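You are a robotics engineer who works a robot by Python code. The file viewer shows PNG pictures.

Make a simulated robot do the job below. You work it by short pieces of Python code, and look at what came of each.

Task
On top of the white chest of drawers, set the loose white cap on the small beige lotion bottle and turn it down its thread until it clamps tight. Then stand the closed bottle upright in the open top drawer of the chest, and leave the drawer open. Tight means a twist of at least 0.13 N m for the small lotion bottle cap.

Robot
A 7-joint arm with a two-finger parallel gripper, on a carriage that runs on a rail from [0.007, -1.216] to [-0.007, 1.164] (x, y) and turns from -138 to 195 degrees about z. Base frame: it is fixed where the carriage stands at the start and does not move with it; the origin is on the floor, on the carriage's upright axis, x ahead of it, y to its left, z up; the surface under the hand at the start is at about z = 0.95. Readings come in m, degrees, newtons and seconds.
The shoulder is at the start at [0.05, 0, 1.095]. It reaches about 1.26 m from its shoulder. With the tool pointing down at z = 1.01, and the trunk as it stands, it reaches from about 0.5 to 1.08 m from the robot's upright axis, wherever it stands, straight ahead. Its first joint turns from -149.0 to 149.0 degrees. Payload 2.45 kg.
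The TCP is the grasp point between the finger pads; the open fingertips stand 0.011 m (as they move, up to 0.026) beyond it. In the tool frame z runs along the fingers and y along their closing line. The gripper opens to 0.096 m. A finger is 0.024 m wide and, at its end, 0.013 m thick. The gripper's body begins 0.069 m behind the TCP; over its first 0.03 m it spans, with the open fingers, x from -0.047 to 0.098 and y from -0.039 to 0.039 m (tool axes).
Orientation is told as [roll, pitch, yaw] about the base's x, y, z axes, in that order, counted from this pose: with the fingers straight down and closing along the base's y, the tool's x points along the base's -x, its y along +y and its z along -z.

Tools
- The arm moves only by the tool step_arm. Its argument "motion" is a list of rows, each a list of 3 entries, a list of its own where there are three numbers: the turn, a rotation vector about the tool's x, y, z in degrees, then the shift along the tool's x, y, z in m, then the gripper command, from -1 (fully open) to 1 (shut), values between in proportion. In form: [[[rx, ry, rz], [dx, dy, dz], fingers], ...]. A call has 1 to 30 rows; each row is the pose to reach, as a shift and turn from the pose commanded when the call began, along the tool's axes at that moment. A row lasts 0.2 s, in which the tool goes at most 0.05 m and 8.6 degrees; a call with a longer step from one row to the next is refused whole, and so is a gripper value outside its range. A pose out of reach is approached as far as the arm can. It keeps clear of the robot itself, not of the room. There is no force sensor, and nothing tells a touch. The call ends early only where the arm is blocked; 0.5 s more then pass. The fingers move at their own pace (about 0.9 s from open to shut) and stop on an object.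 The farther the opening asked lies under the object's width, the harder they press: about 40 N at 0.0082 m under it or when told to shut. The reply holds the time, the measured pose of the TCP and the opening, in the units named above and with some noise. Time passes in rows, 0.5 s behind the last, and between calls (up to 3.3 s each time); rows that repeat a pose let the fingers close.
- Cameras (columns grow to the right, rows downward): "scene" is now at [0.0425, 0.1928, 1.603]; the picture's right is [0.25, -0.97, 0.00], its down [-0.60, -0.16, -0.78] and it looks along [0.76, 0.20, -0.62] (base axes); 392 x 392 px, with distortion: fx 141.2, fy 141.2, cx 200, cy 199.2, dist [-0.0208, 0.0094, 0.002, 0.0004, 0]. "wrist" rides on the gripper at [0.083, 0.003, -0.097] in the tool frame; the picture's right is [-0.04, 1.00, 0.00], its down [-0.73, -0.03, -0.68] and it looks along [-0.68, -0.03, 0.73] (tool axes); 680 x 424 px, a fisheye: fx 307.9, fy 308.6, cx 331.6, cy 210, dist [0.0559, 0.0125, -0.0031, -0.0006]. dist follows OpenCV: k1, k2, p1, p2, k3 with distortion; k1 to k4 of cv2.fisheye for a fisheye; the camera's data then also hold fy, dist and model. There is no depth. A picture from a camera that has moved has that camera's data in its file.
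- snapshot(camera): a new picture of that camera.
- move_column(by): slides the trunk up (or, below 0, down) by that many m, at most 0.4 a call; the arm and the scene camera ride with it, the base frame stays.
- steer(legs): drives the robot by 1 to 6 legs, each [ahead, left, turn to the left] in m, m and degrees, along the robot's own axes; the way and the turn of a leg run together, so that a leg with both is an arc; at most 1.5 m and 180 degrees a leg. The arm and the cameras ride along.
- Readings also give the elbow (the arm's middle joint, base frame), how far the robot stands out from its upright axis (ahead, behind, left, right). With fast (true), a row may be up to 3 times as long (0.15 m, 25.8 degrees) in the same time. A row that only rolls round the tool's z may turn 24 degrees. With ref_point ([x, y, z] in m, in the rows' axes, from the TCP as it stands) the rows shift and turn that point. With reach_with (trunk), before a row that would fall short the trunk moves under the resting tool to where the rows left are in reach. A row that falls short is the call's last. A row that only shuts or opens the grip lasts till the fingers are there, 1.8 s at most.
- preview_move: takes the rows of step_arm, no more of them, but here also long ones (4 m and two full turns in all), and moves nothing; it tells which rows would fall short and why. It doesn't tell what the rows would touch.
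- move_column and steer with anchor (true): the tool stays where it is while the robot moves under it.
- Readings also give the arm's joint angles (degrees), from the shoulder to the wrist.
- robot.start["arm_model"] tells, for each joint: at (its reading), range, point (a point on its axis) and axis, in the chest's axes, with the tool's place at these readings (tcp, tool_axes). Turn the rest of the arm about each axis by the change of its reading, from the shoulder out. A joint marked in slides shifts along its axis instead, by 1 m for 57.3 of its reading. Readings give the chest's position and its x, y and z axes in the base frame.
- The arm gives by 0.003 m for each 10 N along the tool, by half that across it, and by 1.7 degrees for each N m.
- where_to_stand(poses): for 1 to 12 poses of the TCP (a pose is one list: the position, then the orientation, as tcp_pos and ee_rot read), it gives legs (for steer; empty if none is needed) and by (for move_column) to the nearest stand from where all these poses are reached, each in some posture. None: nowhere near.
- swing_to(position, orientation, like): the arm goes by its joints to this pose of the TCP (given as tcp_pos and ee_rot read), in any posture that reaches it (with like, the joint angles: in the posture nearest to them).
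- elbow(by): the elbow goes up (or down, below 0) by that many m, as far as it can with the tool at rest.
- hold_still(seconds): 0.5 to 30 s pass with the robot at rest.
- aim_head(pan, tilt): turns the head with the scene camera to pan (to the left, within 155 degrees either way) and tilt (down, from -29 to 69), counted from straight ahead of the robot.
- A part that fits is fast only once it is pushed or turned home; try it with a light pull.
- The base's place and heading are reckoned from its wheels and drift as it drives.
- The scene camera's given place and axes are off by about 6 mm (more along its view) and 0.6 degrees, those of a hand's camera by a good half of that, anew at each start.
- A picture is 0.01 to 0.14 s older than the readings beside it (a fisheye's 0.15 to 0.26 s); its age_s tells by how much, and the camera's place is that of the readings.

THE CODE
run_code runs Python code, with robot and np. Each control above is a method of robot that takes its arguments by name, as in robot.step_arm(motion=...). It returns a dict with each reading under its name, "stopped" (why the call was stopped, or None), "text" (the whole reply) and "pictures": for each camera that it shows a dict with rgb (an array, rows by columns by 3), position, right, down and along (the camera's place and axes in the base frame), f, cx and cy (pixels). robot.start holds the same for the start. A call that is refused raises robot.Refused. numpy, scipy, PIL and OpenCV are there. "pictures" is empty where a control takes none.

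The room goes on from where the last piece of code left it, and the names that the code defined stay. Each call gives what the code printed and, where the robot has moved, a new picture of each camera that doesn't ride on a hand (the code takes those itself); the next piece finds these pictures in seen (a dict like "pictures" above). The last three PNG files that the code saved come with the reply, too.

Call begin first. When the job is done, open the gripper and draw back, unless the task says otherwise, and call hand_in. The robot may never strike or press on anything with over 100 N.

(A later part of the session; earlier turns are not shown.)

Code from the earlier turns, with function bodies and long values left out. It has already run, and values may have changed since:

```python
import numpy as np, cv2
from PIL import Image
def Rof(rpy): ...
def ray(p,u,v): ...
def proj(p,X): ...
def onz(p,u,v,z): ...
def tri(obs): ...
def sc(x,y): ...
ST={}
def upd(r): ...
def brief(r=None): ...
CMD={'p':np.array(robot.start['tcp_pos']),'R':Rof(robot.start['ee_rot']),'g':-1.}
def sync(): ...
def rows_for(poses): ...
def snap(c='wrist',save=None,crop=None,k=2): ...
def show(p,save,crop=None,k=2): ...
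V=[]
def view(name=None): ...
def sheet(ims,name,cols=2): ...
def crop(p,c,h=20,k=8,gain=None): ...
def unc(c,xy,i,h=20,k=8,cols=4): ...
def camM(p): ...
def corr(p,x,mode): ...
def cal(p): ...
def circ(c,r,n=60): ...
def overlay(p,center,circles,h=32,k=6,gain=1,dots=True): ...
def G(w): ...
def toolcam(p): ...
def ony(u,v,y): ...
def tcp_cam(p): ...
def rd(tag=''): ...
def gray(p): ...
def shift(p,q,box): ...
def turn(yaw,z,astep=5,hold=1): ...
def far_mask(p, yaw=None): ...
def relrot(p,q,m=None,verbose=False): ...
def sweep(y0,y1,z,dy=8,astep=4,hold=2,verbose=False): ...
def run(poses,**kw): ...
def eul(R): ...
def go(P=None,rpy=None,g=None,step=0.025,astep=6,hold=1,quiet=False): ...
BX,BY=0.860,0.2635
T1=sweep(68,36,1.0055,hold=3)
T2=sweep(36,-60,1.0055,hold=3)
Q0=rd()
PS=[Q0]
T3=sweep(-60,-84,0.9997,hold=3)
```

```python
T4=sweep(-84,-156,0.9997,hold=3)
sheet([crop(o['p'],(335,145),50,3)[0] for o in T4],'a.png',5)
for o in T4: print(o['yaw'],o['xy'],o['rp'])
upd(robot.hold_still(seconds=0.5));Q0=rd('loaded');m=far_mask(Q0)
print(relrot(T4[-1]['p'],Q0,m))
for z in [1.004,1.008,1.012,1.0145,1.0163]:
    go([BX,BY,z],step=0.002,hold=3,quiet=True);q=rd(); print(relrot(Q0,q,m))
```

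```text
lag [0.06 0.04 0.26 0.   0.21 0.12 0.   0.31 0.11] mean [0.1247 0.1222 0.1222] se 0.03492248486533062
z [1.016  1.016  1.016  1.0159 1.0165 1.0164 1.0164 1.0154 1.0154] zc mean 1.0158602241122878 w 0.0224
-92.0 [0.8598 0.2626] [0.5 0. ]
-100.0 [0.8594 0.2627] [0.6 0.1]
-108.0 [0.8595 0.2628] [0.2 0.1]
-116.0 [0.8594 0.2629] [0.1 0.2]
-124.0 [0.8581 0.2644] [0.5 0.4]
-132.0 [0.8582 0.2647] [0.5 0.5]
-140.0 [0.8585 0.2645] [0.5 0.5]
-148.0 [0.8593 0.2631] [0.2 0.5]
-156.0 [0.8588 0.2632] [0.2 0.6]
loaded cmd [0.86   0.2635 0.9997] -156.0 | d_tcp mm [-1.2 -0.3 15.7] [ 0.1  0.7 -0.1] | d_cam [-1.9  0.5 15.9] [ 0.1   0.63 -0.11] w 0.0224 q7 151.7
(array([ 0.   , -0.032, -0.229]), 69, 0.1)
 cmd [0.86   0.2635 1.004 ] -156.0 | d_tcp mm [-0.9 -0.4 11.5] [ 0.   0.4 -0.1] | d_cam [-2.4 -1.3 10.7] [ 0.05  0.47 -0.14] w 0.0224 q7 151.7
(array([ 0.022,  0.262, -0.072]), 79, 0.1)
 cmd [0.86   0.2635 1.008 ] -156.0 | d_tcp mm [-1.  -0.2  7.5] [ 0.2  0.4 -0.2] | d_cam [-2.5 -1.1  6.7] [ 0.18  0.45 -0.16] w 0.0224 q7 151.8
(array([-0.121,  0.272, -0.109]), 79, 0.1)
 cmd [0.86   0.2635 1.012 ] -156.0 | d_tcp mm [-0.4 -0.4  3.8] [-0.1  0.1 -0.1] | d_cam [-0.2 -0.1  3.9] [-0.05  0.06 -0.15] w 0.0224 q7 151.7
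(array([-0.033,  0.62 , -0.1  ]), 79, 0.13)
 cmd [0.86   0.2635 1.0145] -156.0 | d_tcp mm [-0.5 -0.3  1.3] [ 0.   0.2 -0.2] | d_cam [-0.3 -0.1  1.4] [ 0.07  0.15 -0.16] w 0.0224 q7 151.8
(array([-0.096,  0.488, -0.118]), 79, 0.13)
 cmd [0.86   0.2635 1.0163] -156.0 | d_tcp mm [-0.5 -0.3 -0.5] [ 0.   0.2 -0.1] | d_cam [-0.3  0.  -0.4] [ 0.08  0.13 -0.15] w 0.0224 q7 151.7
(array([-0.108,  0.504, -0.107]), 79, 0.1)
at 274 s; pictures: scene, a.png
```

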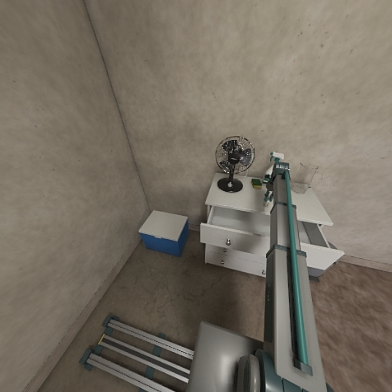

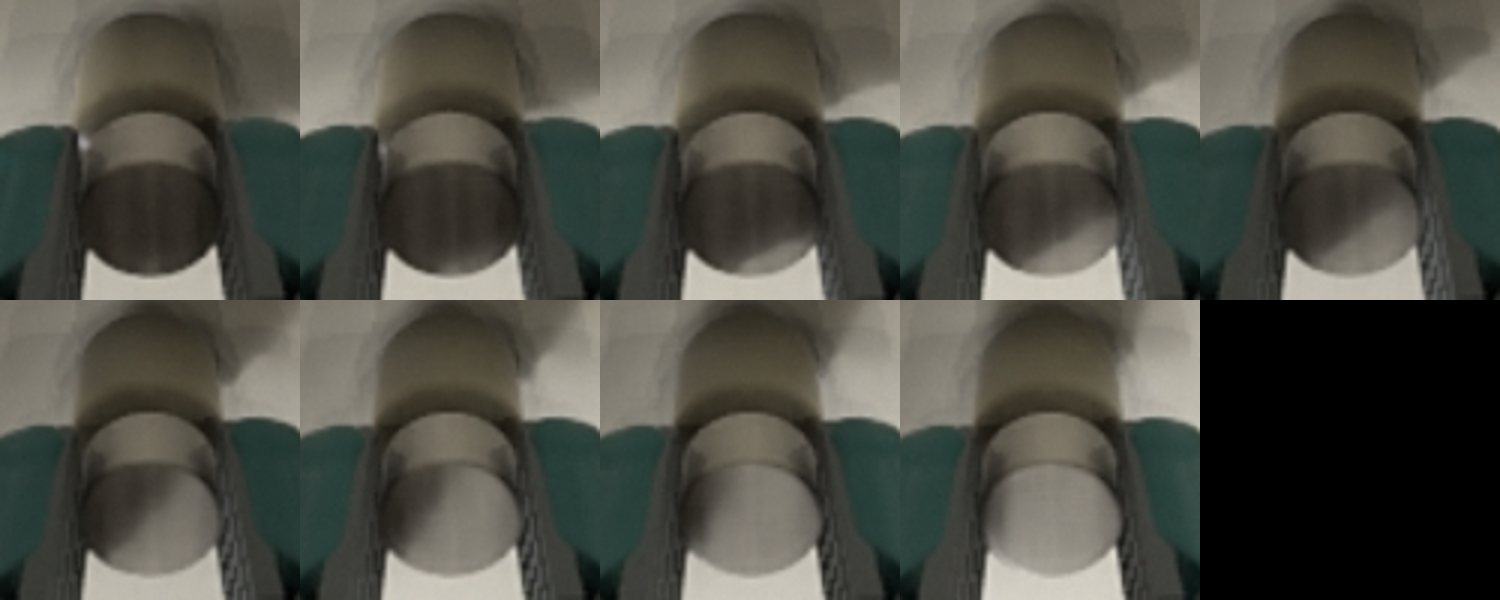

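```python
def hp(p,box=(305,92,367,135),k=7):
    a=p['rgb'].astype(np.float32).mean(2); h=(cv2.GaussianBlur(a,(0,0),0.9)-cv2.GaussianBlur(a,(0,0),4))/(cv2.GaussianBlur(a,(0,0),4)+5)
    x0,y0,x1,y1=box; return Image.fromarray(np.clip(128+h[y0:y1,x0:x1]*4000,0,255).astype('uint8')).resize(((x1-x0)*k,(y1-y0)*k),Image.BICUBIC).convert('RGB')
sheet([hp(o['p'],k=5) for o in T1+T2],'a.png',4)
show(q,'b.png',(270,80,400,210),7)
```

```text
at 274 s; pictures: a.png, b.png
```

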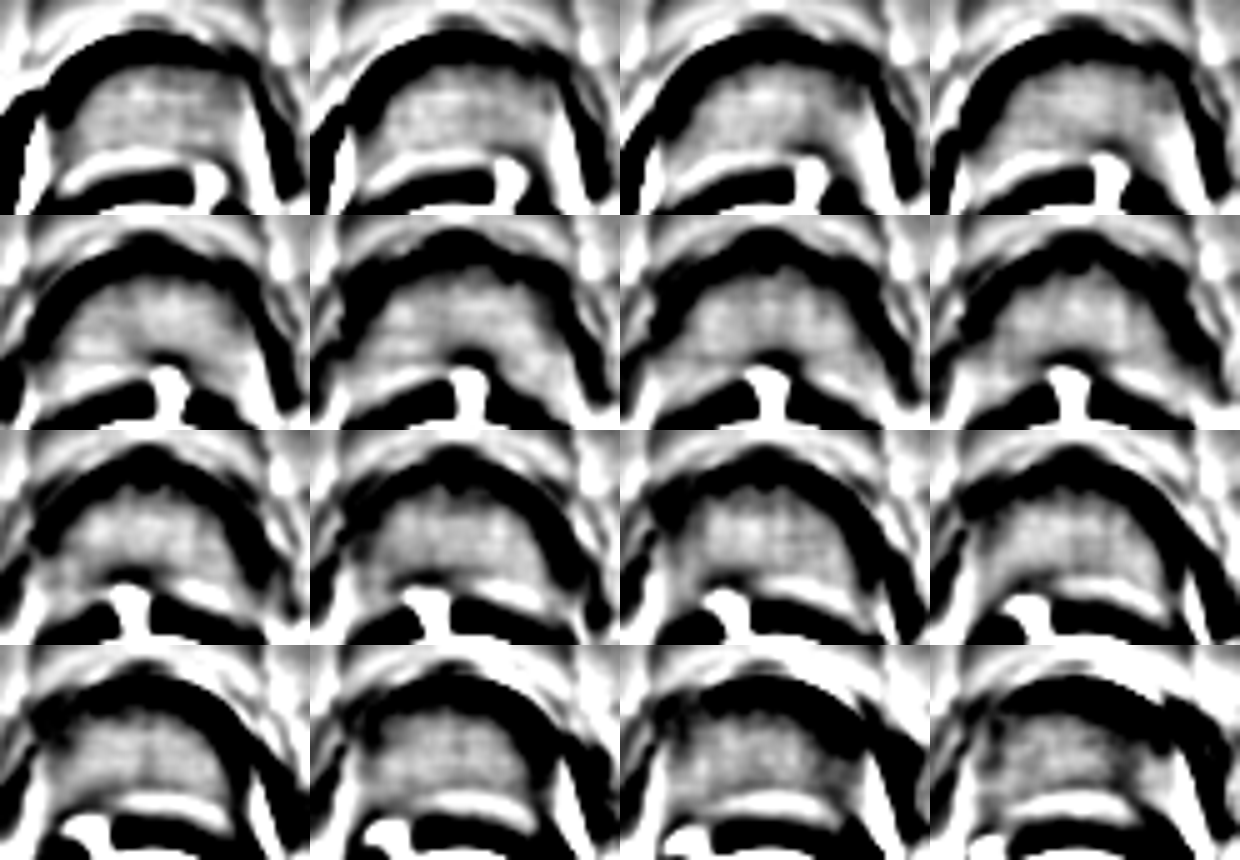

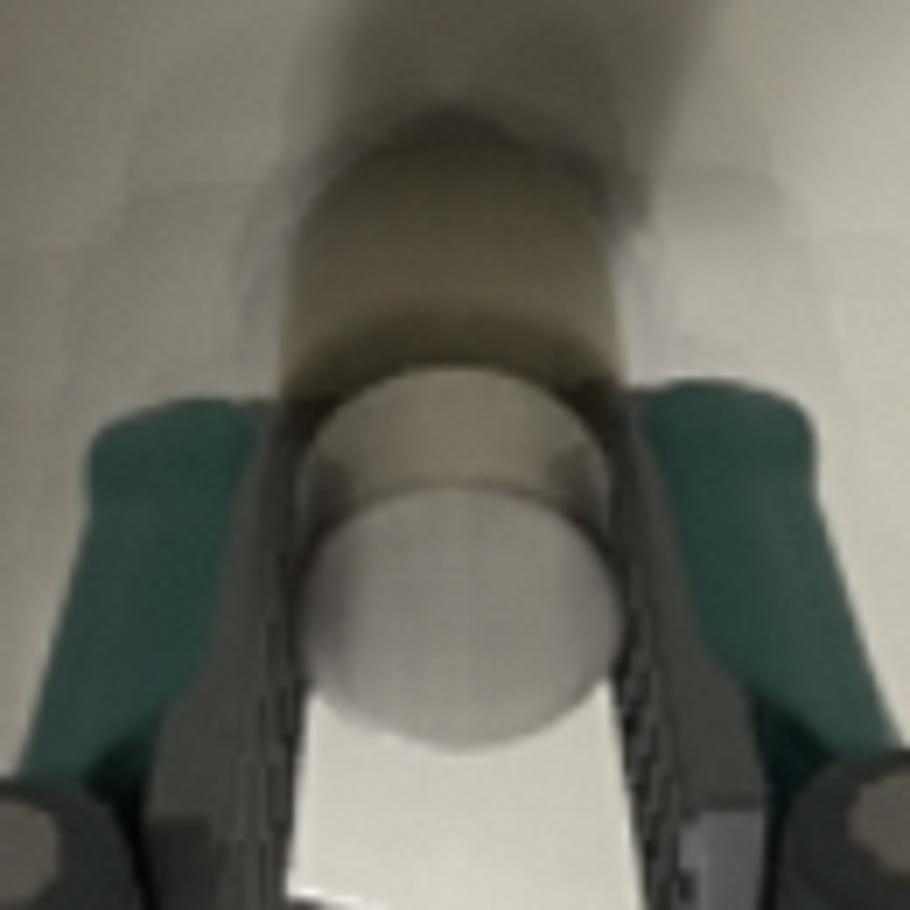

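```python
def slow(z,n=6,rate=0.4,rows=9):
    L=[]
    for i in range(n):
        y=eul(CMD['R'])[2]-rate*rows
        r=go([BX,BY,z],[0,0,y],astep=rate,hold=0,quiet=True); q=r['joint angles']
        L.append([(ST['rpy'][2]-y+180)%360-180,-q[6]-q[0]-y,ST['p'][2]])
    L=np.array(L); print('z',z,'yaw',round(y,1),'lag',np.round(L[:,:2].mean(1),2),'mean',round(L[:,:2].mean(),3),'zt',np.round(L[:,2],4),'w',r['grip_width'])
    return L
go(g=G(0.026),hold=2,quiet=True);go(g=G(0.045),hold=3,quiet=True);A=rd('open')
go([BX,BY,1.0163],[0,0,110],astep=8,hold=2,quiet=True)
go([BX,BY,1.0163],[0,0,105],astep=2,hold=2,quiet=True)
L0=slow(1.0163,n=10)
go(hold=2,quiet=True);B=rd()
sheet([crop(p,(335,145),60,4)[0] for p in (A,B)],'a.png',2)
```

```text
open cmd [0.86   0.2635 1.0163] -156.0 | d_tcp mm [ 0.7  0.3 -1.2] [ 0.   0.2 -0.1] | d_cam [-0.   0.6 -0.5] [ 0.03  0.08 -0.18] w 0.0453 q7 151.8
z 1.0163 yaw 69.0 lag [ 0.05 -0.1   0.1  -0.05  0.1  -0.1  -0.2  -0.2   0.05  0.1 ] mean -0.025 zt [1.0164 1.0168 1.0174 1.0173 1.0173 1.0172 1.0161 1.0153 1.0169 1.0168] w 0.0453
 cmd [0.86   0.2635 1.0163] 69.0 | d_tcp mm [-0.1  0.1  0.5] [-0.1 -0.1  0.1] | d_cam [-2.  -0.1 -1. ] [-0.04 -0.08  0.11] w 0.0453 q7 -73.5
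at 306 s; pictures: scene, a.png
```

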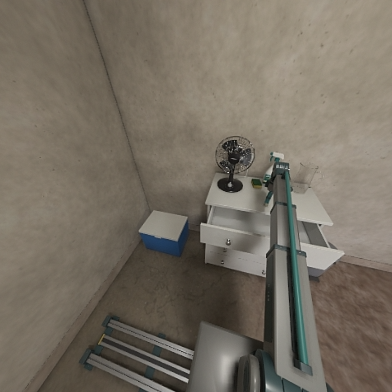

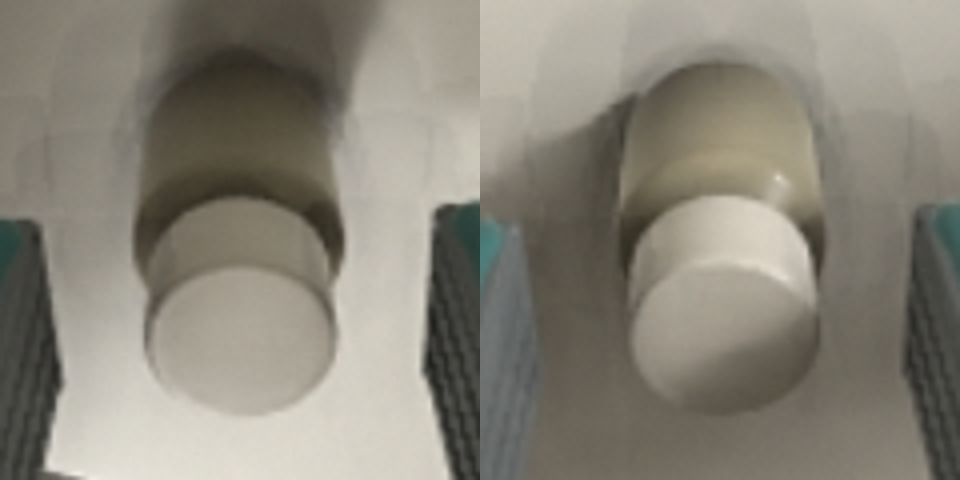

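```python
go(g=G(0.030),hold=2,quiet=True);go(g=G(0.025),hold=2,quiet=True);go(g=G(0.019),hold=2,quiet=True);go(g=1,hold=4,quiet=True);B=rd('gripped')
PS=[B];LL={}
for F in (20,40,60):
    z=round(1.0163-F*0.0003,4)
    go([BX,BY,z],step=0.0015,hold=2,quiet=True)
    LL[F]=slow(z,n=10)
    PS.append(rd(str(F)))
    if ST['p'][2]<1.0135: break
go([BX,BY,1.0163],step=0.003,hold=3,quiet=True);PS.append(rd('unloaded'))
sheet([crop(p,(335,145),50,3)[0] for p in PS],'a.png',5)
```

```text
gripped cmd [0.86   0.2635 1.0163] 69.0 | d_tcp mm [-0.1  0.1  0.6] [-0.1 -0.1  0.1] | d_cam [-2.  -0.1 -0.9] [-0.05 -0.08  0.12] w 0.0225 q7 -73.5
z 1.0103 yaw 33.0 lag [ 0.2   0.1   0.05  0.2  -0.   -0.    0.2   0.2   0.1   0.1 ] mean 0.115 zt [1.0163 1.0163 1.0163 1.0163 1.0163 1.0163 1.0163 1.0163 1.0163 1.0163] w 0.0225
20 cmd [0.86   0.2635 1.0103] 33.0 | d_tcp mm [-0.3  0.1  6. ] [-0.4 -0.4  0.1] | d_cam [-2.9  0.4  5.1] [-0.3  -0.46  0.16] w 0.0225 q7 -37.5
z 1.0043 yaw -3.0 lag [ 0.3   0.25  0.5   0.3   0.2   0.1   0.3  -0.    0.2   0.2 ] mean 0.235 zt [1.0161 1.0161 1.0161 1.0161 1.0161 1.0161 1.0161 1.0161 1.0161 1.0161] w 0.0225
40 cmd [0.86   0.2635 1.0043] -3.0 | d_tcp mm [-0.1 -0.1 11.8] [ 0.1 -0.2  0.2] | d_cam [-0.9  1.1 11.2] [ 0.02 -0.22  0.06] w 0.0225 q7 -1.6
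z 0.9983 yaw -39.0 lag [ 0.3  -0.    0.2   0.4   0.2   0.25  0.35  0.2   0.4   0.2 ] mean 0.25 zt [1.0151 1.0151 1.0151 1.0151 1.0151 1.0151 1.0151 1.0151 1.0151 1.0151] w 0.0225
60 cmd [0.86   0.2635 0.9983] -39.0 | d_tcp mm [-1.2 -0.4 16.8] [ 0.4 -0.2  0.2] | d_cam [-2.5 -0.1 17.5] [ 0.28 -0.34  0.19] w 0.0225 q7 34.4
unloaded cmd [0.86   0.2635 1.0163] -39.0 | d_tcp mm [-0.3  0.1 -0.4] [ 0.2 -0.1 -0.1] | d_cam [-0.4 -0.4 -0.4] [ 0.16 -0.17 -0.1 ] w 0.0225 q7 34.7
at 379 s; pictures: scene, a.png
```

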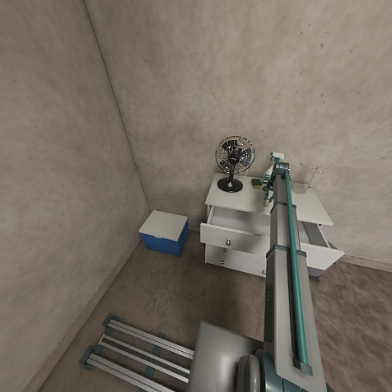

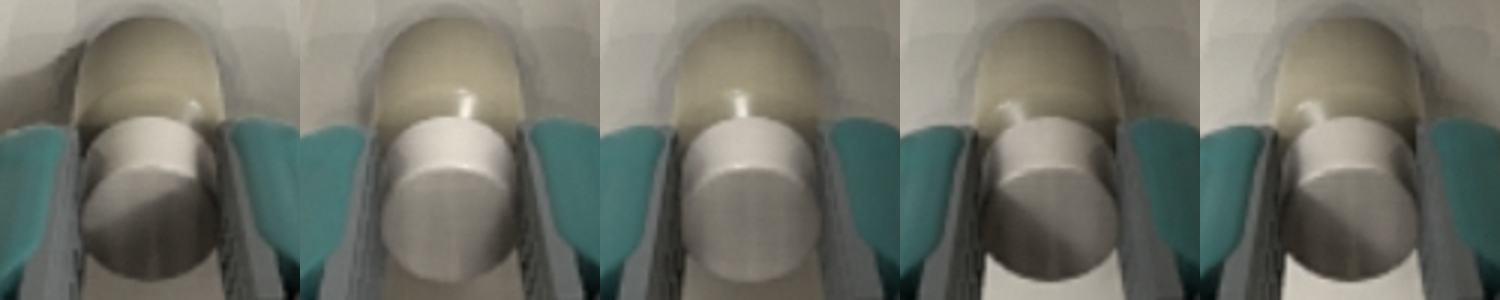

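```python
import time; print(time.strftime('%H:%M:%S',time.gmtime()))
def slow2(z,n=20,rate=0.6,rows=4):
    L=[]
    for i in range(n):
        y=eul(CMD['R'])[2]-rate*rows
        r=go([BX,BY,z],[0,0,y],astep=rate,hold=0,quiet=True); q=r['joint angles']
        L.append([(ST['rpy'][2]-y+180)%360-180,-q[6]-q[0]-y,ST['p'][2]])
        if ST['p'][2]<1.0135: print('slip');break
    L=np.array(L); l=L[:,:2].mean(1)
    print('z',z,'yaw',round(y,1),'mean',round(l.mean(),3),'se',round(l.std()/np.sqrt(len(l)),3),'zt',round(L[0,2],4),round(L[-1,2],4),'w',r['grip_width'],'\n  ',np.round(l,2))
    return L
go(g=G(0.026),hold=2,quiet=True);go(g=G(0.045),hold=3,quiet=True);OPEN3=rd('open')
go([BX,BY,1.0163],[0,0,150],astep=8,hold=2,quiet=True)
go(g=G(0.030),hold=2,quiet=True);go(g=G(0.025),hold=2,quiet=True);go(g=G(0.019),hold=2,quiet=True);go(g=1,hold=4,quiet=True);B=rd('gripped')
PS=[B];L2=[]
for F in (0,30,60,0):
    z=round(1.0163-F*0.0003,4)+(0.0005 if F==0 else 0)
    go([BX,BY,z],step=0.002,hold=2,quiet=True)
    L2.append((F,slow2(z,n=25)))
    PS.append(rd(str(F)))
sheet([crop(p,(335,145),50,3)[0] for p in PS],'a.png',5)
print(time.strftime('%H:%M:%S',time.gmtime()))
```

```text
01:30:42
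open cmd [0.86   0.2635 1.0163] -39.0 | d_tcp mm [-0.2 -0.2 -0.3] [ 0.2 -0.1 -0.1] | d_cam [-0.5  1.2 -2. ] [ 0.21 -0.09 -0.14] w 0.0454 q7 34.7
gripped cmd [0.86   0.2635 1.0163] 150.0 | d_tcp mm [-0.1  0.3  0.7] [-0.1  0.   0. ] | d_cam [-0.2  1.   0.1] [-0.08 -0.04 -0.04] w 0.0228 q7 -154.4
z 1.0168 yaw 90.0 mean 0.044 se 0.033 zt 1.017 1.0177 w 0.0228 
   [-0.2   0.2  -0.15  0.15  0.2  -0.1   0.15 -0.15  0.1  -0.2   0.2  -0.1   0.25 -0.05  0.25  0.05  0.2  -0.1   0.2  -0.15  0.2  -0.15  0.2  -0.1   0.2 ]
0 cmd [0.86   0.2635 1.0168] 90.0 | d_tcp mm [ 0.  -0.9  0.9] [0.  0.  0.2] | d_cam [-1.  -1.6  1.2] [ 0.05 -0.01  0.17] w 0.0228 q7 -94.6
z 1.0073 yaw 30.0 mean 0.174 se 0.03 zt 1.0174 1.0161 w 0.0228 
   [0.3  0.   0.55 0.1  0.   0.3  0.25 0.2  0.   0.05 0.35 0.25 0.3  0.2  0.15 0.2  0.   0.   0.3  0.3  0.4  0.15 0.   0.   0.  ]
30 cmd [0.86   0.2635 1.0073] 30.0 | d_tcp mm [-1.4 -0.1  8.8] [-0.2 -0.4  0. ] | d_cam [-1.9 -1.4  9.6] [-0.22 -0.42 -0.02] w 0.0228 q7 -34.4
z 0.9983 yaw -30.0 mean 0.28 se 0.031 zt 1.0165 1.0164 w 0.0228 
   [0.55 0.3  0.1  0.2  0.2  0.4  0.1  0.35 0.2  0.4  0.1  0.35 0.3  0.1  0.2  0.1  0.4  0.7  0.45 0.2  0.4  0.1  0.4  0.1  0.3 ]
60 cmd [0.86   0.2635 0.9983] -30.0 | d_tcp mm [-1.2  0.3 18.1] [ 0.1 -0.6  0.2] | d_cam [-1.8 -0.  18.2] [ 0.05 -0.55  0.35] w 0.0228 q7 25.3
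z 1.0168 yaw -90.0 mean 0.02 se 0.033 zt 1.0174 1.0155 w 0.0228 
   [-0.05  0.15  0.    0.1  -0.2  -0.05  0.2  -0.2   0.25 -0.25  0.1   0.15  0.    0.2  -0.1   0.2  -0.1   0.15 -0.2  -0.05  0.2  -0.2   0.2  -0.2   0.2 ]
0 cmd [0.86   0.2635 1.0168] -90.0 | d_tcp mm [-0.1 -0.3 -1.3] [0.3 0.3 0.2] | d_cam [-1.  -1.1 -0.7] [0.15 0.35 0.14] w 0.0228 q7 85.3
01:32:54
at 506 s; pictures: scene, a.png
```

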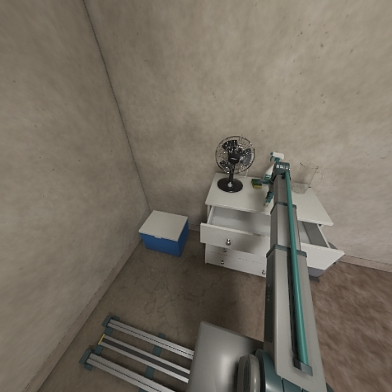

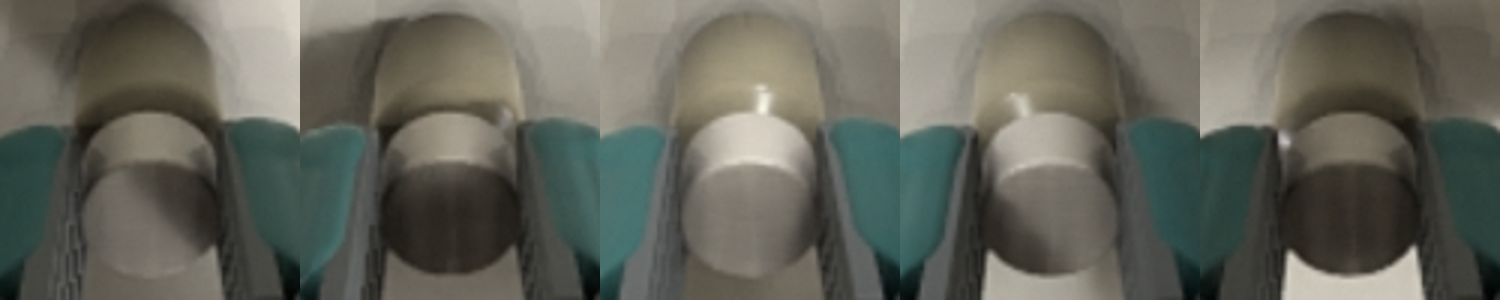

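```python
go([BX,BY,1.0],step=0.002,hold=3,quiet=True);Q0=rd();PS=[Q0];ok=True
for z in [0.998,0.9963,0.9947]:
    go([BX,BY,z],step=0.0008,hold=3,quiet=True);PS.append(rd()); s=shift(Q0,PS[-1],(312,128,358,195)); print(s)
    if s is None or np.abs(s).max()>0.6: ok=False;break
if ok:
    L72=slow2(0.9947,n=24); PS.append(rd('72'))
go([BX,BY,1.0163],step=0.003,hold=3,quiet=True);PS.append(rd('unloaded'))
sheet([crop(p,(335,145),50,3)[0] for p in PS],'a.png',3)
```

```text
cmd [0.86   0.2635 1.    ] -90.0 | d_tcp mm [ 0.2 -0.3 16.4] [0.6 0.2 0.1] | d_cam [-1.  -0.4 17. ] [0.59 0.18 0.19] w 0.0228 q7 85.4
 cmd [0.86   0.2635 0.998 ] -90.0 | d_tcp mm [ 0.  -0.2 18.4] [0.7 0.2 0.1] | d_cam [-1.2 -0.3 18.9] [0.67 0.16 0.19] w 0.0228 q7 85.4
[0.01 0.01]
 cmd [0.86   0.2635 0.9963] -90.0 | d_tcp mm [-0.2 -0.2 20. ] [0.7 0.2 0.1] | d_cam [-1.5  0.5 19.1] [0.69 0.13 0.16] w 0.0228 q7 85.4
[0.03 0.03]
 cmd [0.86   0.2635 0.9947] -90.0 | d_tcp mm [-1.4  0.3 21.5] [0.8 0.2 0. ] | d_cam [-1.6  0.6 20.6] [0.76 0.12 0.16] w 0.0228 q7 85.4
[0.02 0.02]
z 0.9947 yaw -147.6 mean 0.369 se 0.026 zt 1.0162 1.0161 w 0.0228 
   [0.15 0.4  0.5  0.4  0.4  0.2  0.45 0.15 0.4  0.25 0.4  0.45 0.35 0.2  0.4  0.45 0.7  0.4  0.2  0.45 0.45 0.45 0.25 0.4 ]
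72 cmd [0.86   0.2635 0.9947] -147.6 | d_tcp mm [-1.7  0.2 21.4] [0.2 0.5 0.4] | d_cam [-2.   0.  21.1] [0.24 0.57 0.43] w 0.0228 q7 142.8
unloaded cmd [0.86   0.2635 1.0163] -147.6 | d_tcp mm [-1.5 -1.   1.4] [-0.2  0.2  0. ] | d_cam [-0.6 -0.5  0.7] [0.02 0.17 0.05] w 0.0228 q7 143.2
at 540 s; pictures: scene, a.png
```

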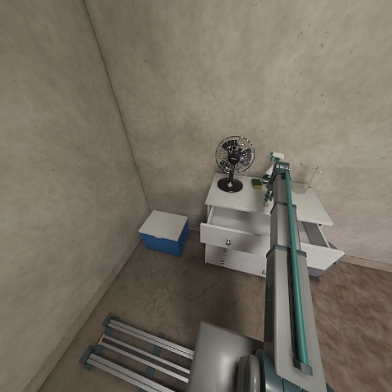

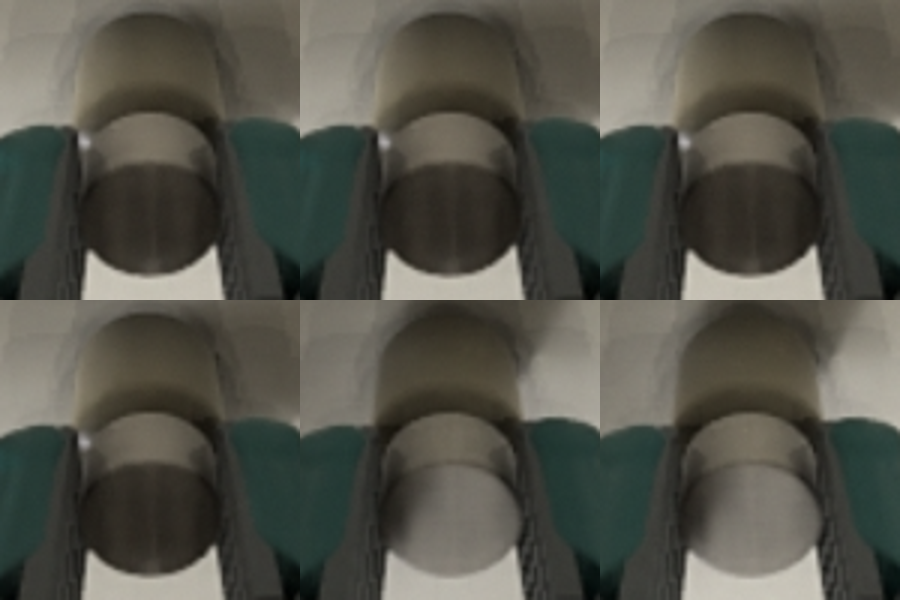

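```python
go([BX,BY,1.03],step=0.005,hold=3,quiet=True);A=rd('lifted')
go([BX,BY,1.08],step=0.015,hold=1,quiet=True)
go([0.80,BY,1.08],[0,0,-90],hold=3,quiet=True);D1=view()
go([0.71,BY,1.08],[0,0,-90],hold=3,quiet=True);D2=view()
go([0.71,0.10,1.08],[0,0,-90],hold=3,quiet=True);D3=view()
sheet([crop(p,(335,145),60,4)[0] for p in (A,D2)],'a.png',2)
show(D2,'b.png');show(D3,'c.png')
```

```text
lifted cmd [0.86   0.2635 1.03  ] -147.6 | d_tcp mm [0.8 0.2 0.3] [-0.2  0.2  0. ] | d_cam [ 0.8 -0.4  0.6] [-0.04  0.13 -0.05] w 0.0228 q7 143.2
at 550 s; pictures: scene, a.png, b.png, c.png
```

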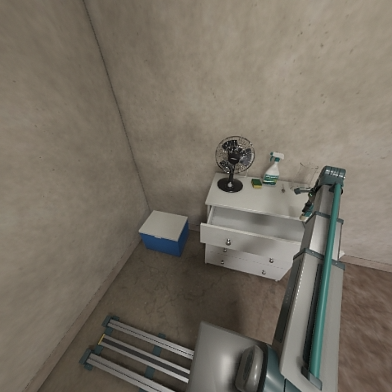

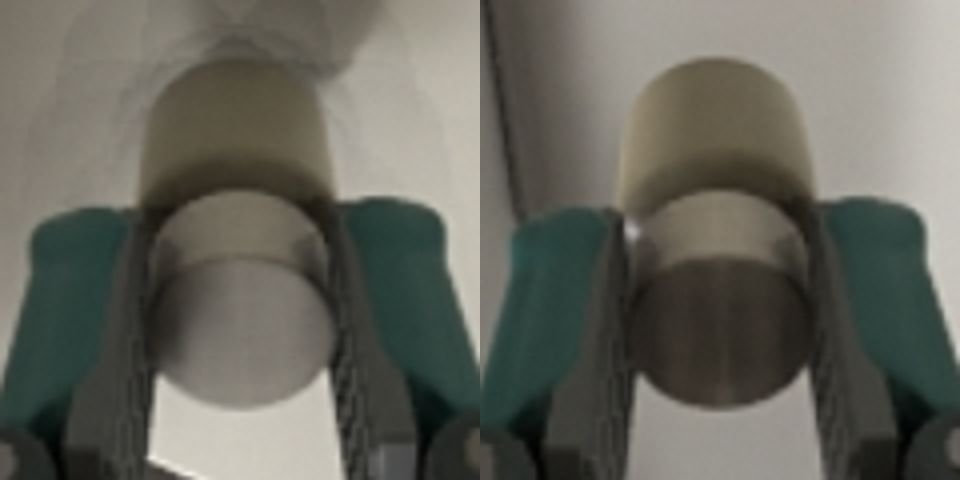

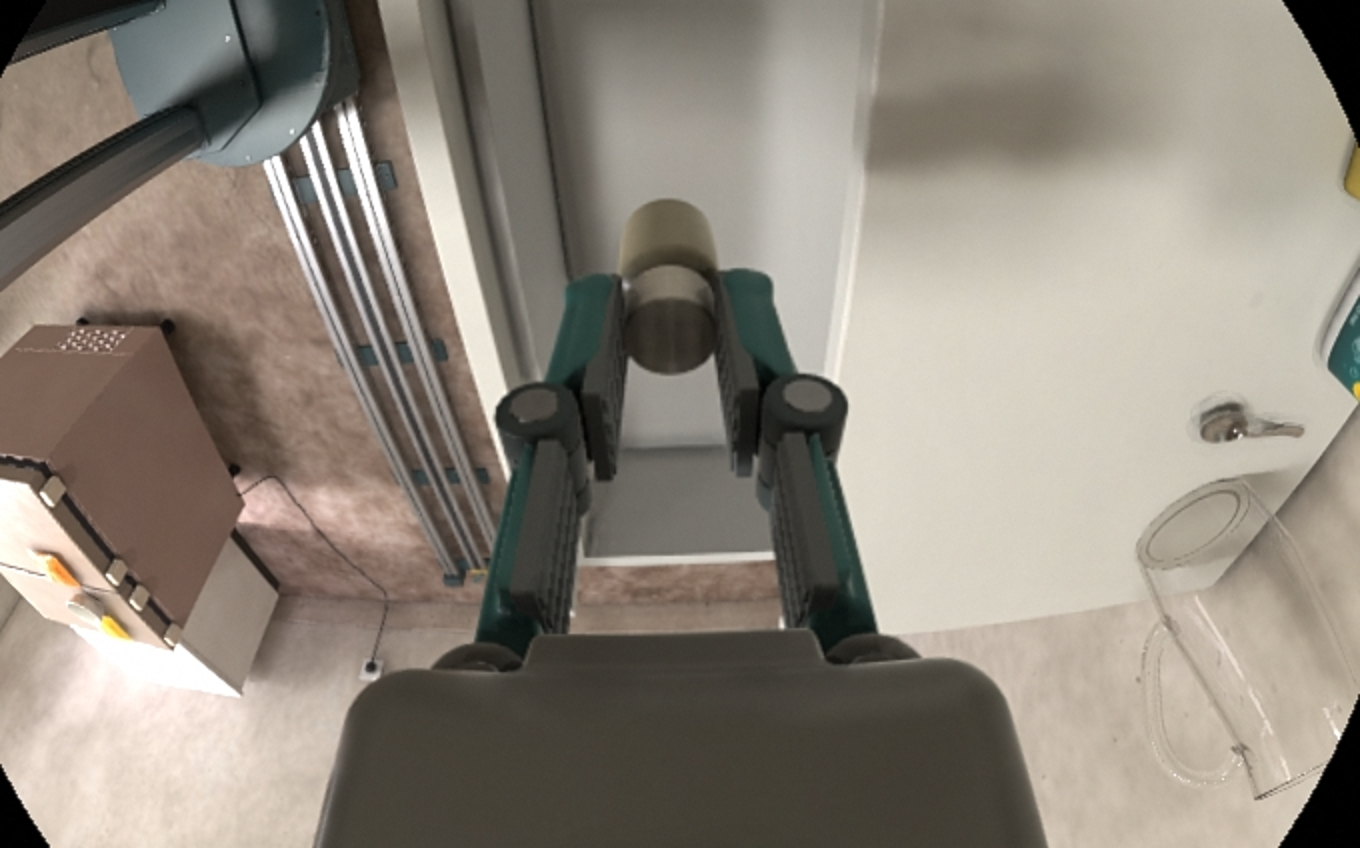

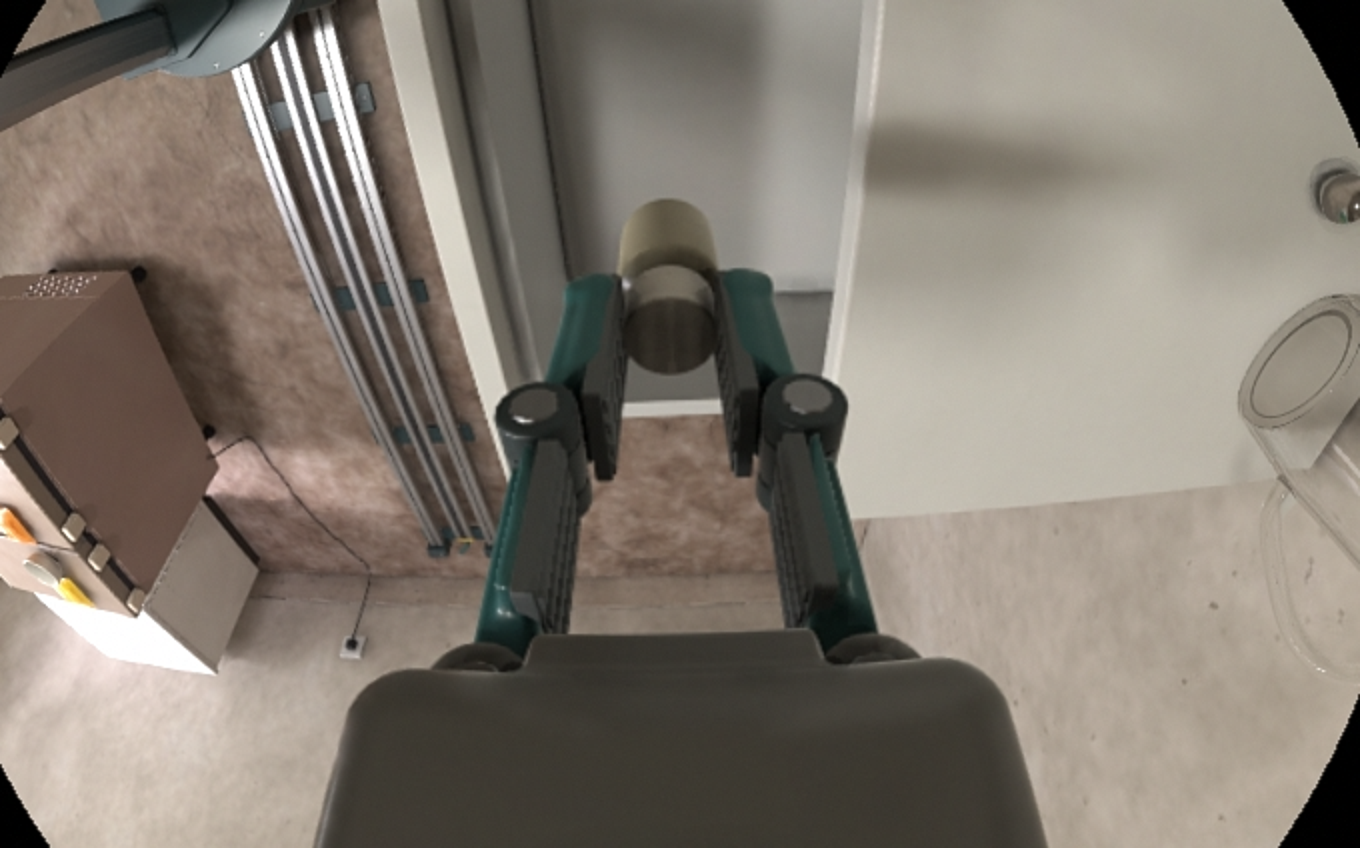

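```python
def line_x(obs):
    A=[];b=[]
    for p,u,v in obs:
        o,d=ray(cal(p),u,v); n=np.array([d[2],-d[1]]); n/=np.linalg.norm(n); A.append(n);b.append(n@o[1:])
    return np.linalg.lstsq(np.array(A),np.array(b),rcond=None)[0]
print('floor/side y,z',line_x([(D2,680/2,446/2),(D3,800/2,291/2)]))
print('side top y,z',line_x([(D2,680/2,553/2),(D3,680/2,400/2)]))
print('corner L floor',tri([(cal(V[2]),511,32),(cal(V[3]),1172-680,603-424)]))
print('chest right edge',line_x([(D2,1000/2,622/2),(D3,1000/2,506/2)]))
for n,uv,z in [('top edge',(866,150),0.943),('top edge low',(852,150),0.92),('front inner top',(447,150),0.915),('front outer',(412,150),0.915),('floor/front',(549,150),0.78)]:
    print(n,onz(cal(D2),uv[0]/2,uv[1]/2,z))
show(D1,'a.png')
```

```text
floor/side y,z [-0.0607  0.7689]
side top y,z [-0.0651  0.8866]
corner L floor (array([0.6509, 0.5683, 0.8568]), [0.0010333742098766095, 0.0010333742098763985])
chest right edge [-0.11    0.9491]
top edge [0.7885 0.2705 0.943 ]
top edge low [0.7899 0.263  0.92  ]
front inner top [0.6152 0.2707 0.915 ]
front outer [0.5991 0.273  0.915 ]
floor/front [0.6337 0.2243 0.78  ]
at 550 s; pictures: a.png
```

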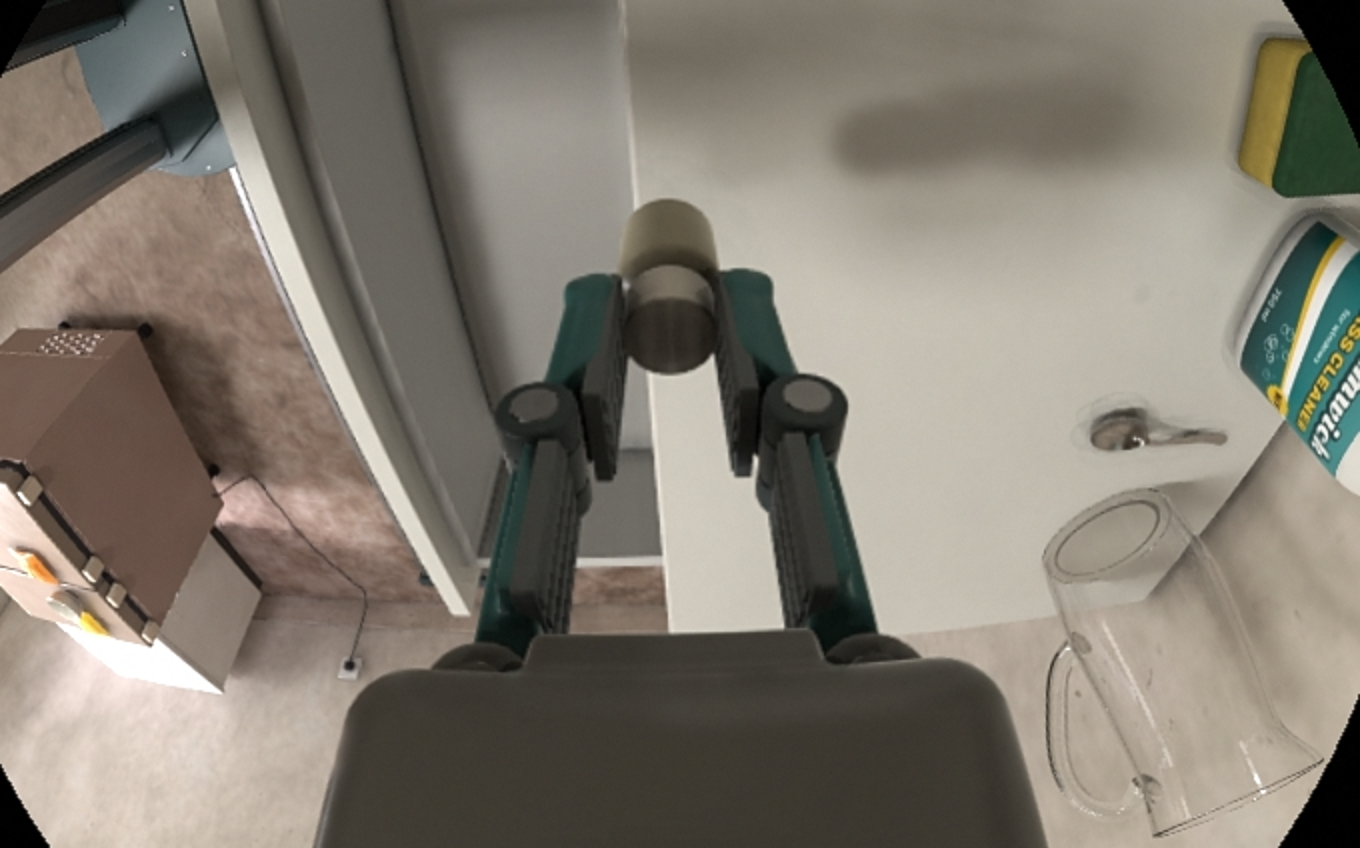

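```python
def line_y(obs):
    A=[];b=[]
    for p,u,v in obs:
        o,d=ray(cal(p),u,v); n=np.array([d[2],-d[0]]); n/=np.linalg.norm(n); A.append(n);b.append(n@o[[0,2]])
    return np.linalg.lstsq(np.array(A),np.array(b),rcond=None)[0]
print('floor/front x,z',line_y([(D1,433/2,200/2),(D2,549/2,150/2)]))
DX,DY=0.708,0.22
go([DX,DY,1.06],[0,0,-90],quiet=True)
print(robot.preview_move(motion=rows_for([(np.array([DX,DY,0.83]),CMD['R'],1)]))['text'])
go([DX,DY,0.94],step=0.02,hold=3,quiet=True);A=rd()
go([DX,DY,0.885],step=0.012,hold=3,quiet=True);B=rd();print(ST['r']['text'])
show(B,'a.png'); S=snap('scene','s.png',(200,150,320,270),8)
```

```text
floor/front x,z [0.6293 0.758 ]
every row is in reach
 cmd [0.708 0.22  0.94 ] -90.0 | d_tcp mm [ 0.6 -0.3  0. ] [ 0.1  0.3 -0.2] | d_cam [-0.4  1.5  1.1] [ 0.21  0.28 -0.11] w 0.0228 q7 81.0
 cmd [0.708 0.22  0.885] -90.0 | d_tcp mm [ 0.2 -0.1 -0.8] [ 0.1  0.3 -0.2] | d_cam [ 0.3  0.7 -0.6] [ 0.06  0.33 -0.18] w 0.0228 q7 81.0
clock: 555.7
tcp_pos: [0.7082, 0.2199, 0.8842]
ee_rot: [0.1, 0.3, -90.2]
grip_width: 0.0228
joint angles: [9.2, 90.5, 6.0, 6.0, 0.3, -90.4, 81.0]
elbow: [0.6087, 0.2344, 1.1014]
joints allow a turn about the tool's z of: [90.0, -250.0]
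trunk travel left (down, up): [-0.6, 0.11]
robot x, y, heading: [0.0036, 0.3294, 0.0]
stands out: [0.752, 0.219, 1.049, 1.752]
chest position: [-0.0018, 0.3259, 1.0939]
chest axes: [[1.0, 0.0001, 0.0], [-0.0001, 1.0, 0.0], [0.0, 0.0, 1.0]]
head pan, tilt: [14.6, 38.6]
at 556 s; pictures: scene, a.png, s.png
```

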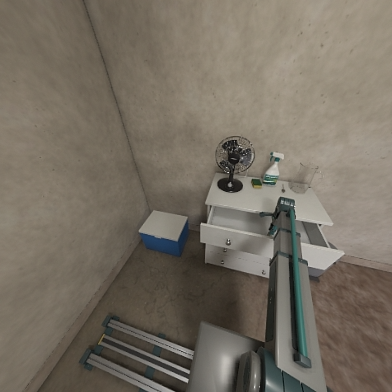

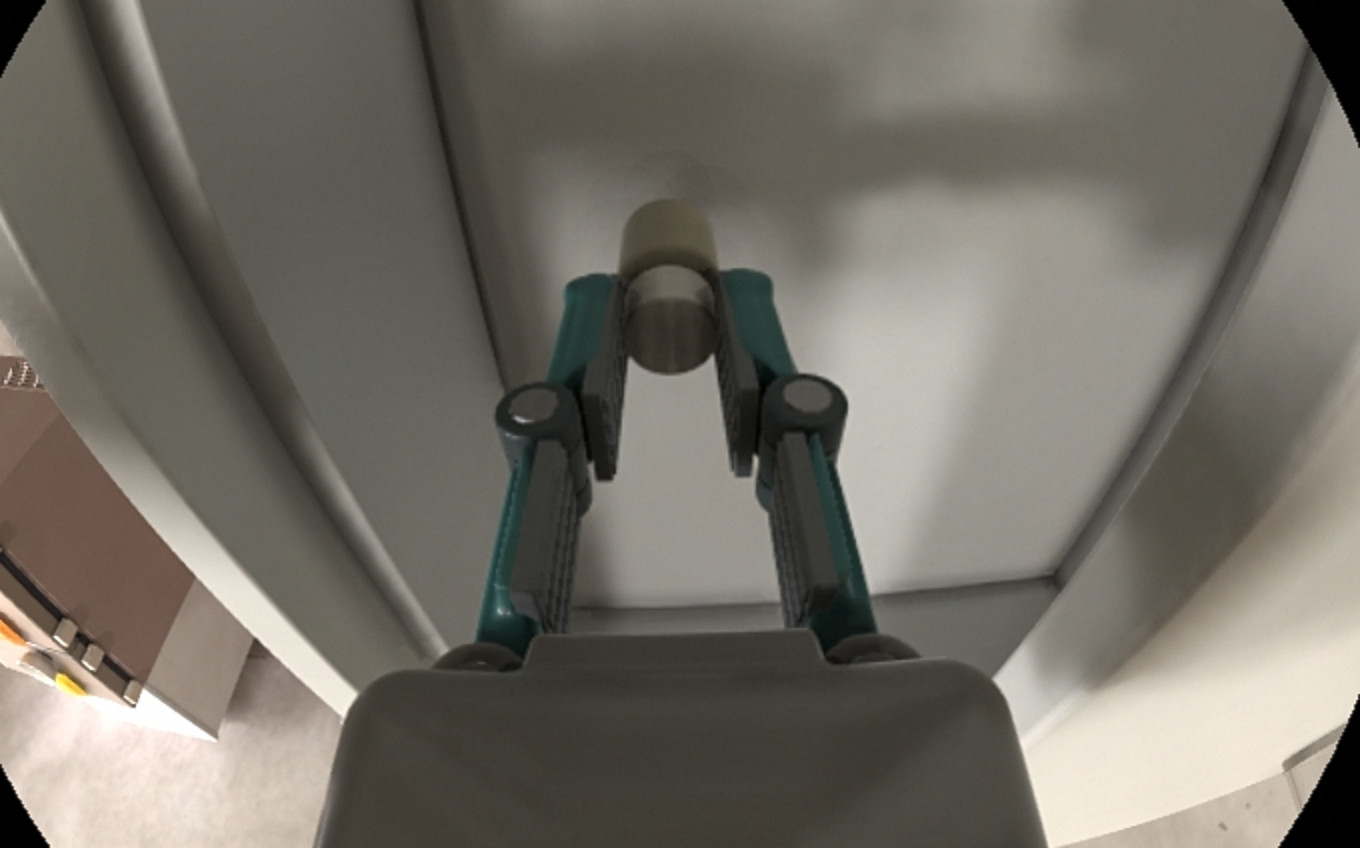

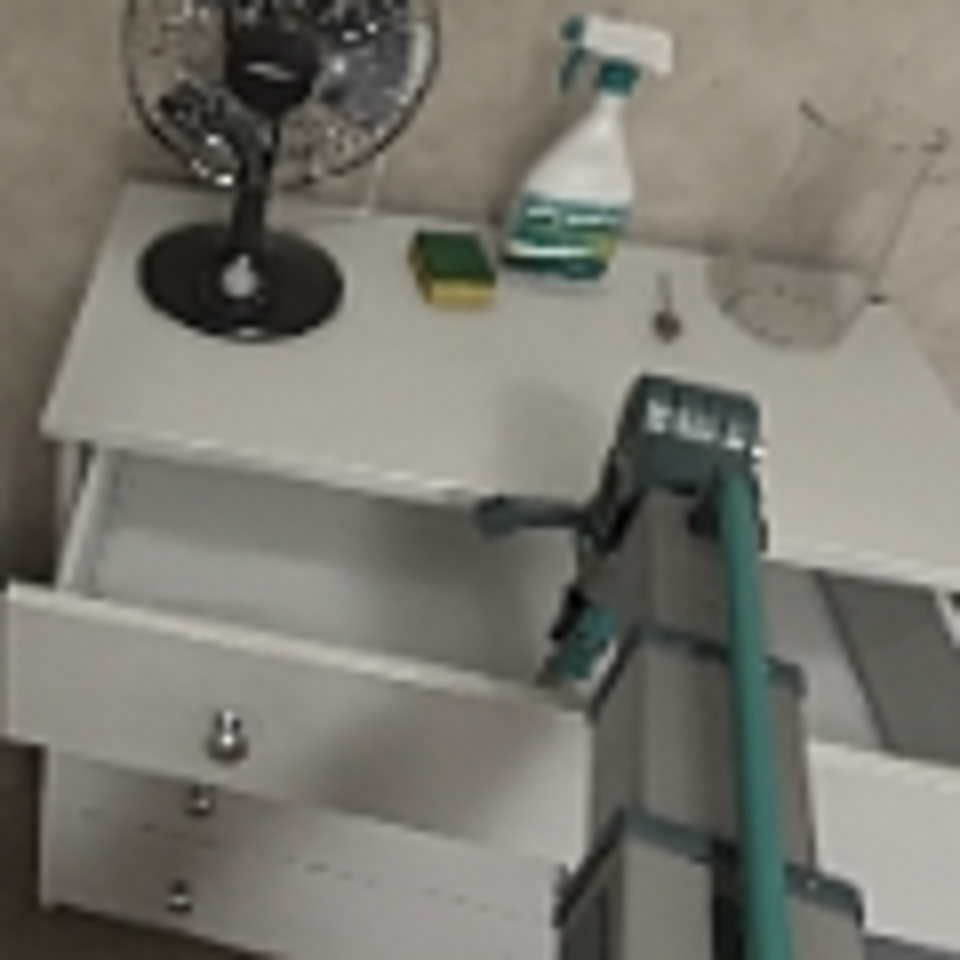

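```python
B['tcp']=ST['p'].copy();B['R']=ST['R'].copy()
print('floor/side y,z',line_x([(D2,680/2,446/2),(D3,800/2,291/2),(B,680/2,606/2)]))
print('floor/front x,z',line_y([(D1,433/2,200/2),(D2,549/2,150/2),(B,455/2,190/2)]))
go([DX,DY,0.852],step=0.008,hold=3,quiet=True);rd()
z=0.852
while z>0.815:
    z-=0.002
    go([DX,DY,z],hold=2,quiet=True);p=rd()
    dz=(ST['p'][2]+tcp_cam(p)[0][2])/2-z
    if dz>0.0017: break
show(p,'a.png')
```

```text
floor/side y,z [-0.0621  0.7671]
floor/front x,z [0.6296 0.7602]
 cmd [0.708 0.22  0.852] -90.0 | d_tcp mm [0.9 2.3 0.1] [ 0.1  0.3 -0.2] | d_cam [ 0.4  1.2 -2. ] [ 0.13  0.25 -0.26] w 0.0228 q7 81.1
 cmd [0.708 0.22  0.85 ] -90.0 | d_tcp mm [ 2.1  1.3 -0.8] [ 0.1  0.3 -0.2] | d_cam [1.  1.2 1.2] [ 0.12  0.28 -0.12] w 0.0228 q7 81.1
 cmd [0.708 0.22  0.848] -90.0 | d_tcp mm [ 0.7  2.  -0.7] [ 0.1  0.3 -0.2] | d_cam [-0.2  2.1 -1.4] [ 0.16  0.31 -0.26] w 0.0228 q7 81.1
 cmd [0.708 0.22  0.846] -90.0 | d_tcp mm [ 0.1  1.5 -0.5] [ 0.1  0.3 -0.2] | d_cam [-1.3  0.9 -1.4] [ 0.11  0.29 -0.23] w 0.0228 q7 81.0
 cmd [0.708 0.22  0.844] -90.0 | d_tcp mm [-0.2  1.4 -0.9] [ 0.1  0.3 -0.2] | d_cam [0.5 2.4 0.2] [ 0.1   0.29 -0.18] w 0.0228 q7 81.0
 cmd [0.708 0.22  0.842] -90.0 | d_tcp mm [0.1 1.8 0.2] [ 0.1  0.3 -0.2] | d_cam [-0.1  0.9  0.2] [ 0.08  0.21 -0.13] w 0.0228 q7 81.0
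 cmd [0.708 0.22  0.84 ] -90.0 | d_tcp mm [ 1.1  1.9 -0.2] [ 0.1  0.3 -0.2] | d_cam [0.3 1.2 0.2] [ 0.1   0.31 -0.16] w 0.0228 q7 81.1
 cmd [0.708 0.22  0.838] -90.0 | d_tcp mm [ 1.6  1.4 -0.1] [ 0.1  0.3 -0.2] | d_cam [-0.3  1.2 -1.4] [ 0.11  0.3  -0.2 ] w 0.0228 q7 81.1
 cmd [0.708 0.22  0.836] -90.0 | d_tcp mm [-0.8  1.7  0.6] [ 0.1  0.3 -0.2] | d_cam [-0.7  1.5 -0.5] [ 0.15  0.3  -0.28] w 0.0228 q7 81.0
 cmd [0.708 0.22  0.834] -90.0 | d_tcp mm [-0.3  1.4  2.5] [ 0.   0.3 -0.2] | d_cam [0.4 0.1 2. ] [ 0.08  0.35 -0.21] w 0.0228 q7 81.0
at 564 s; pictures: scene, a.png
```

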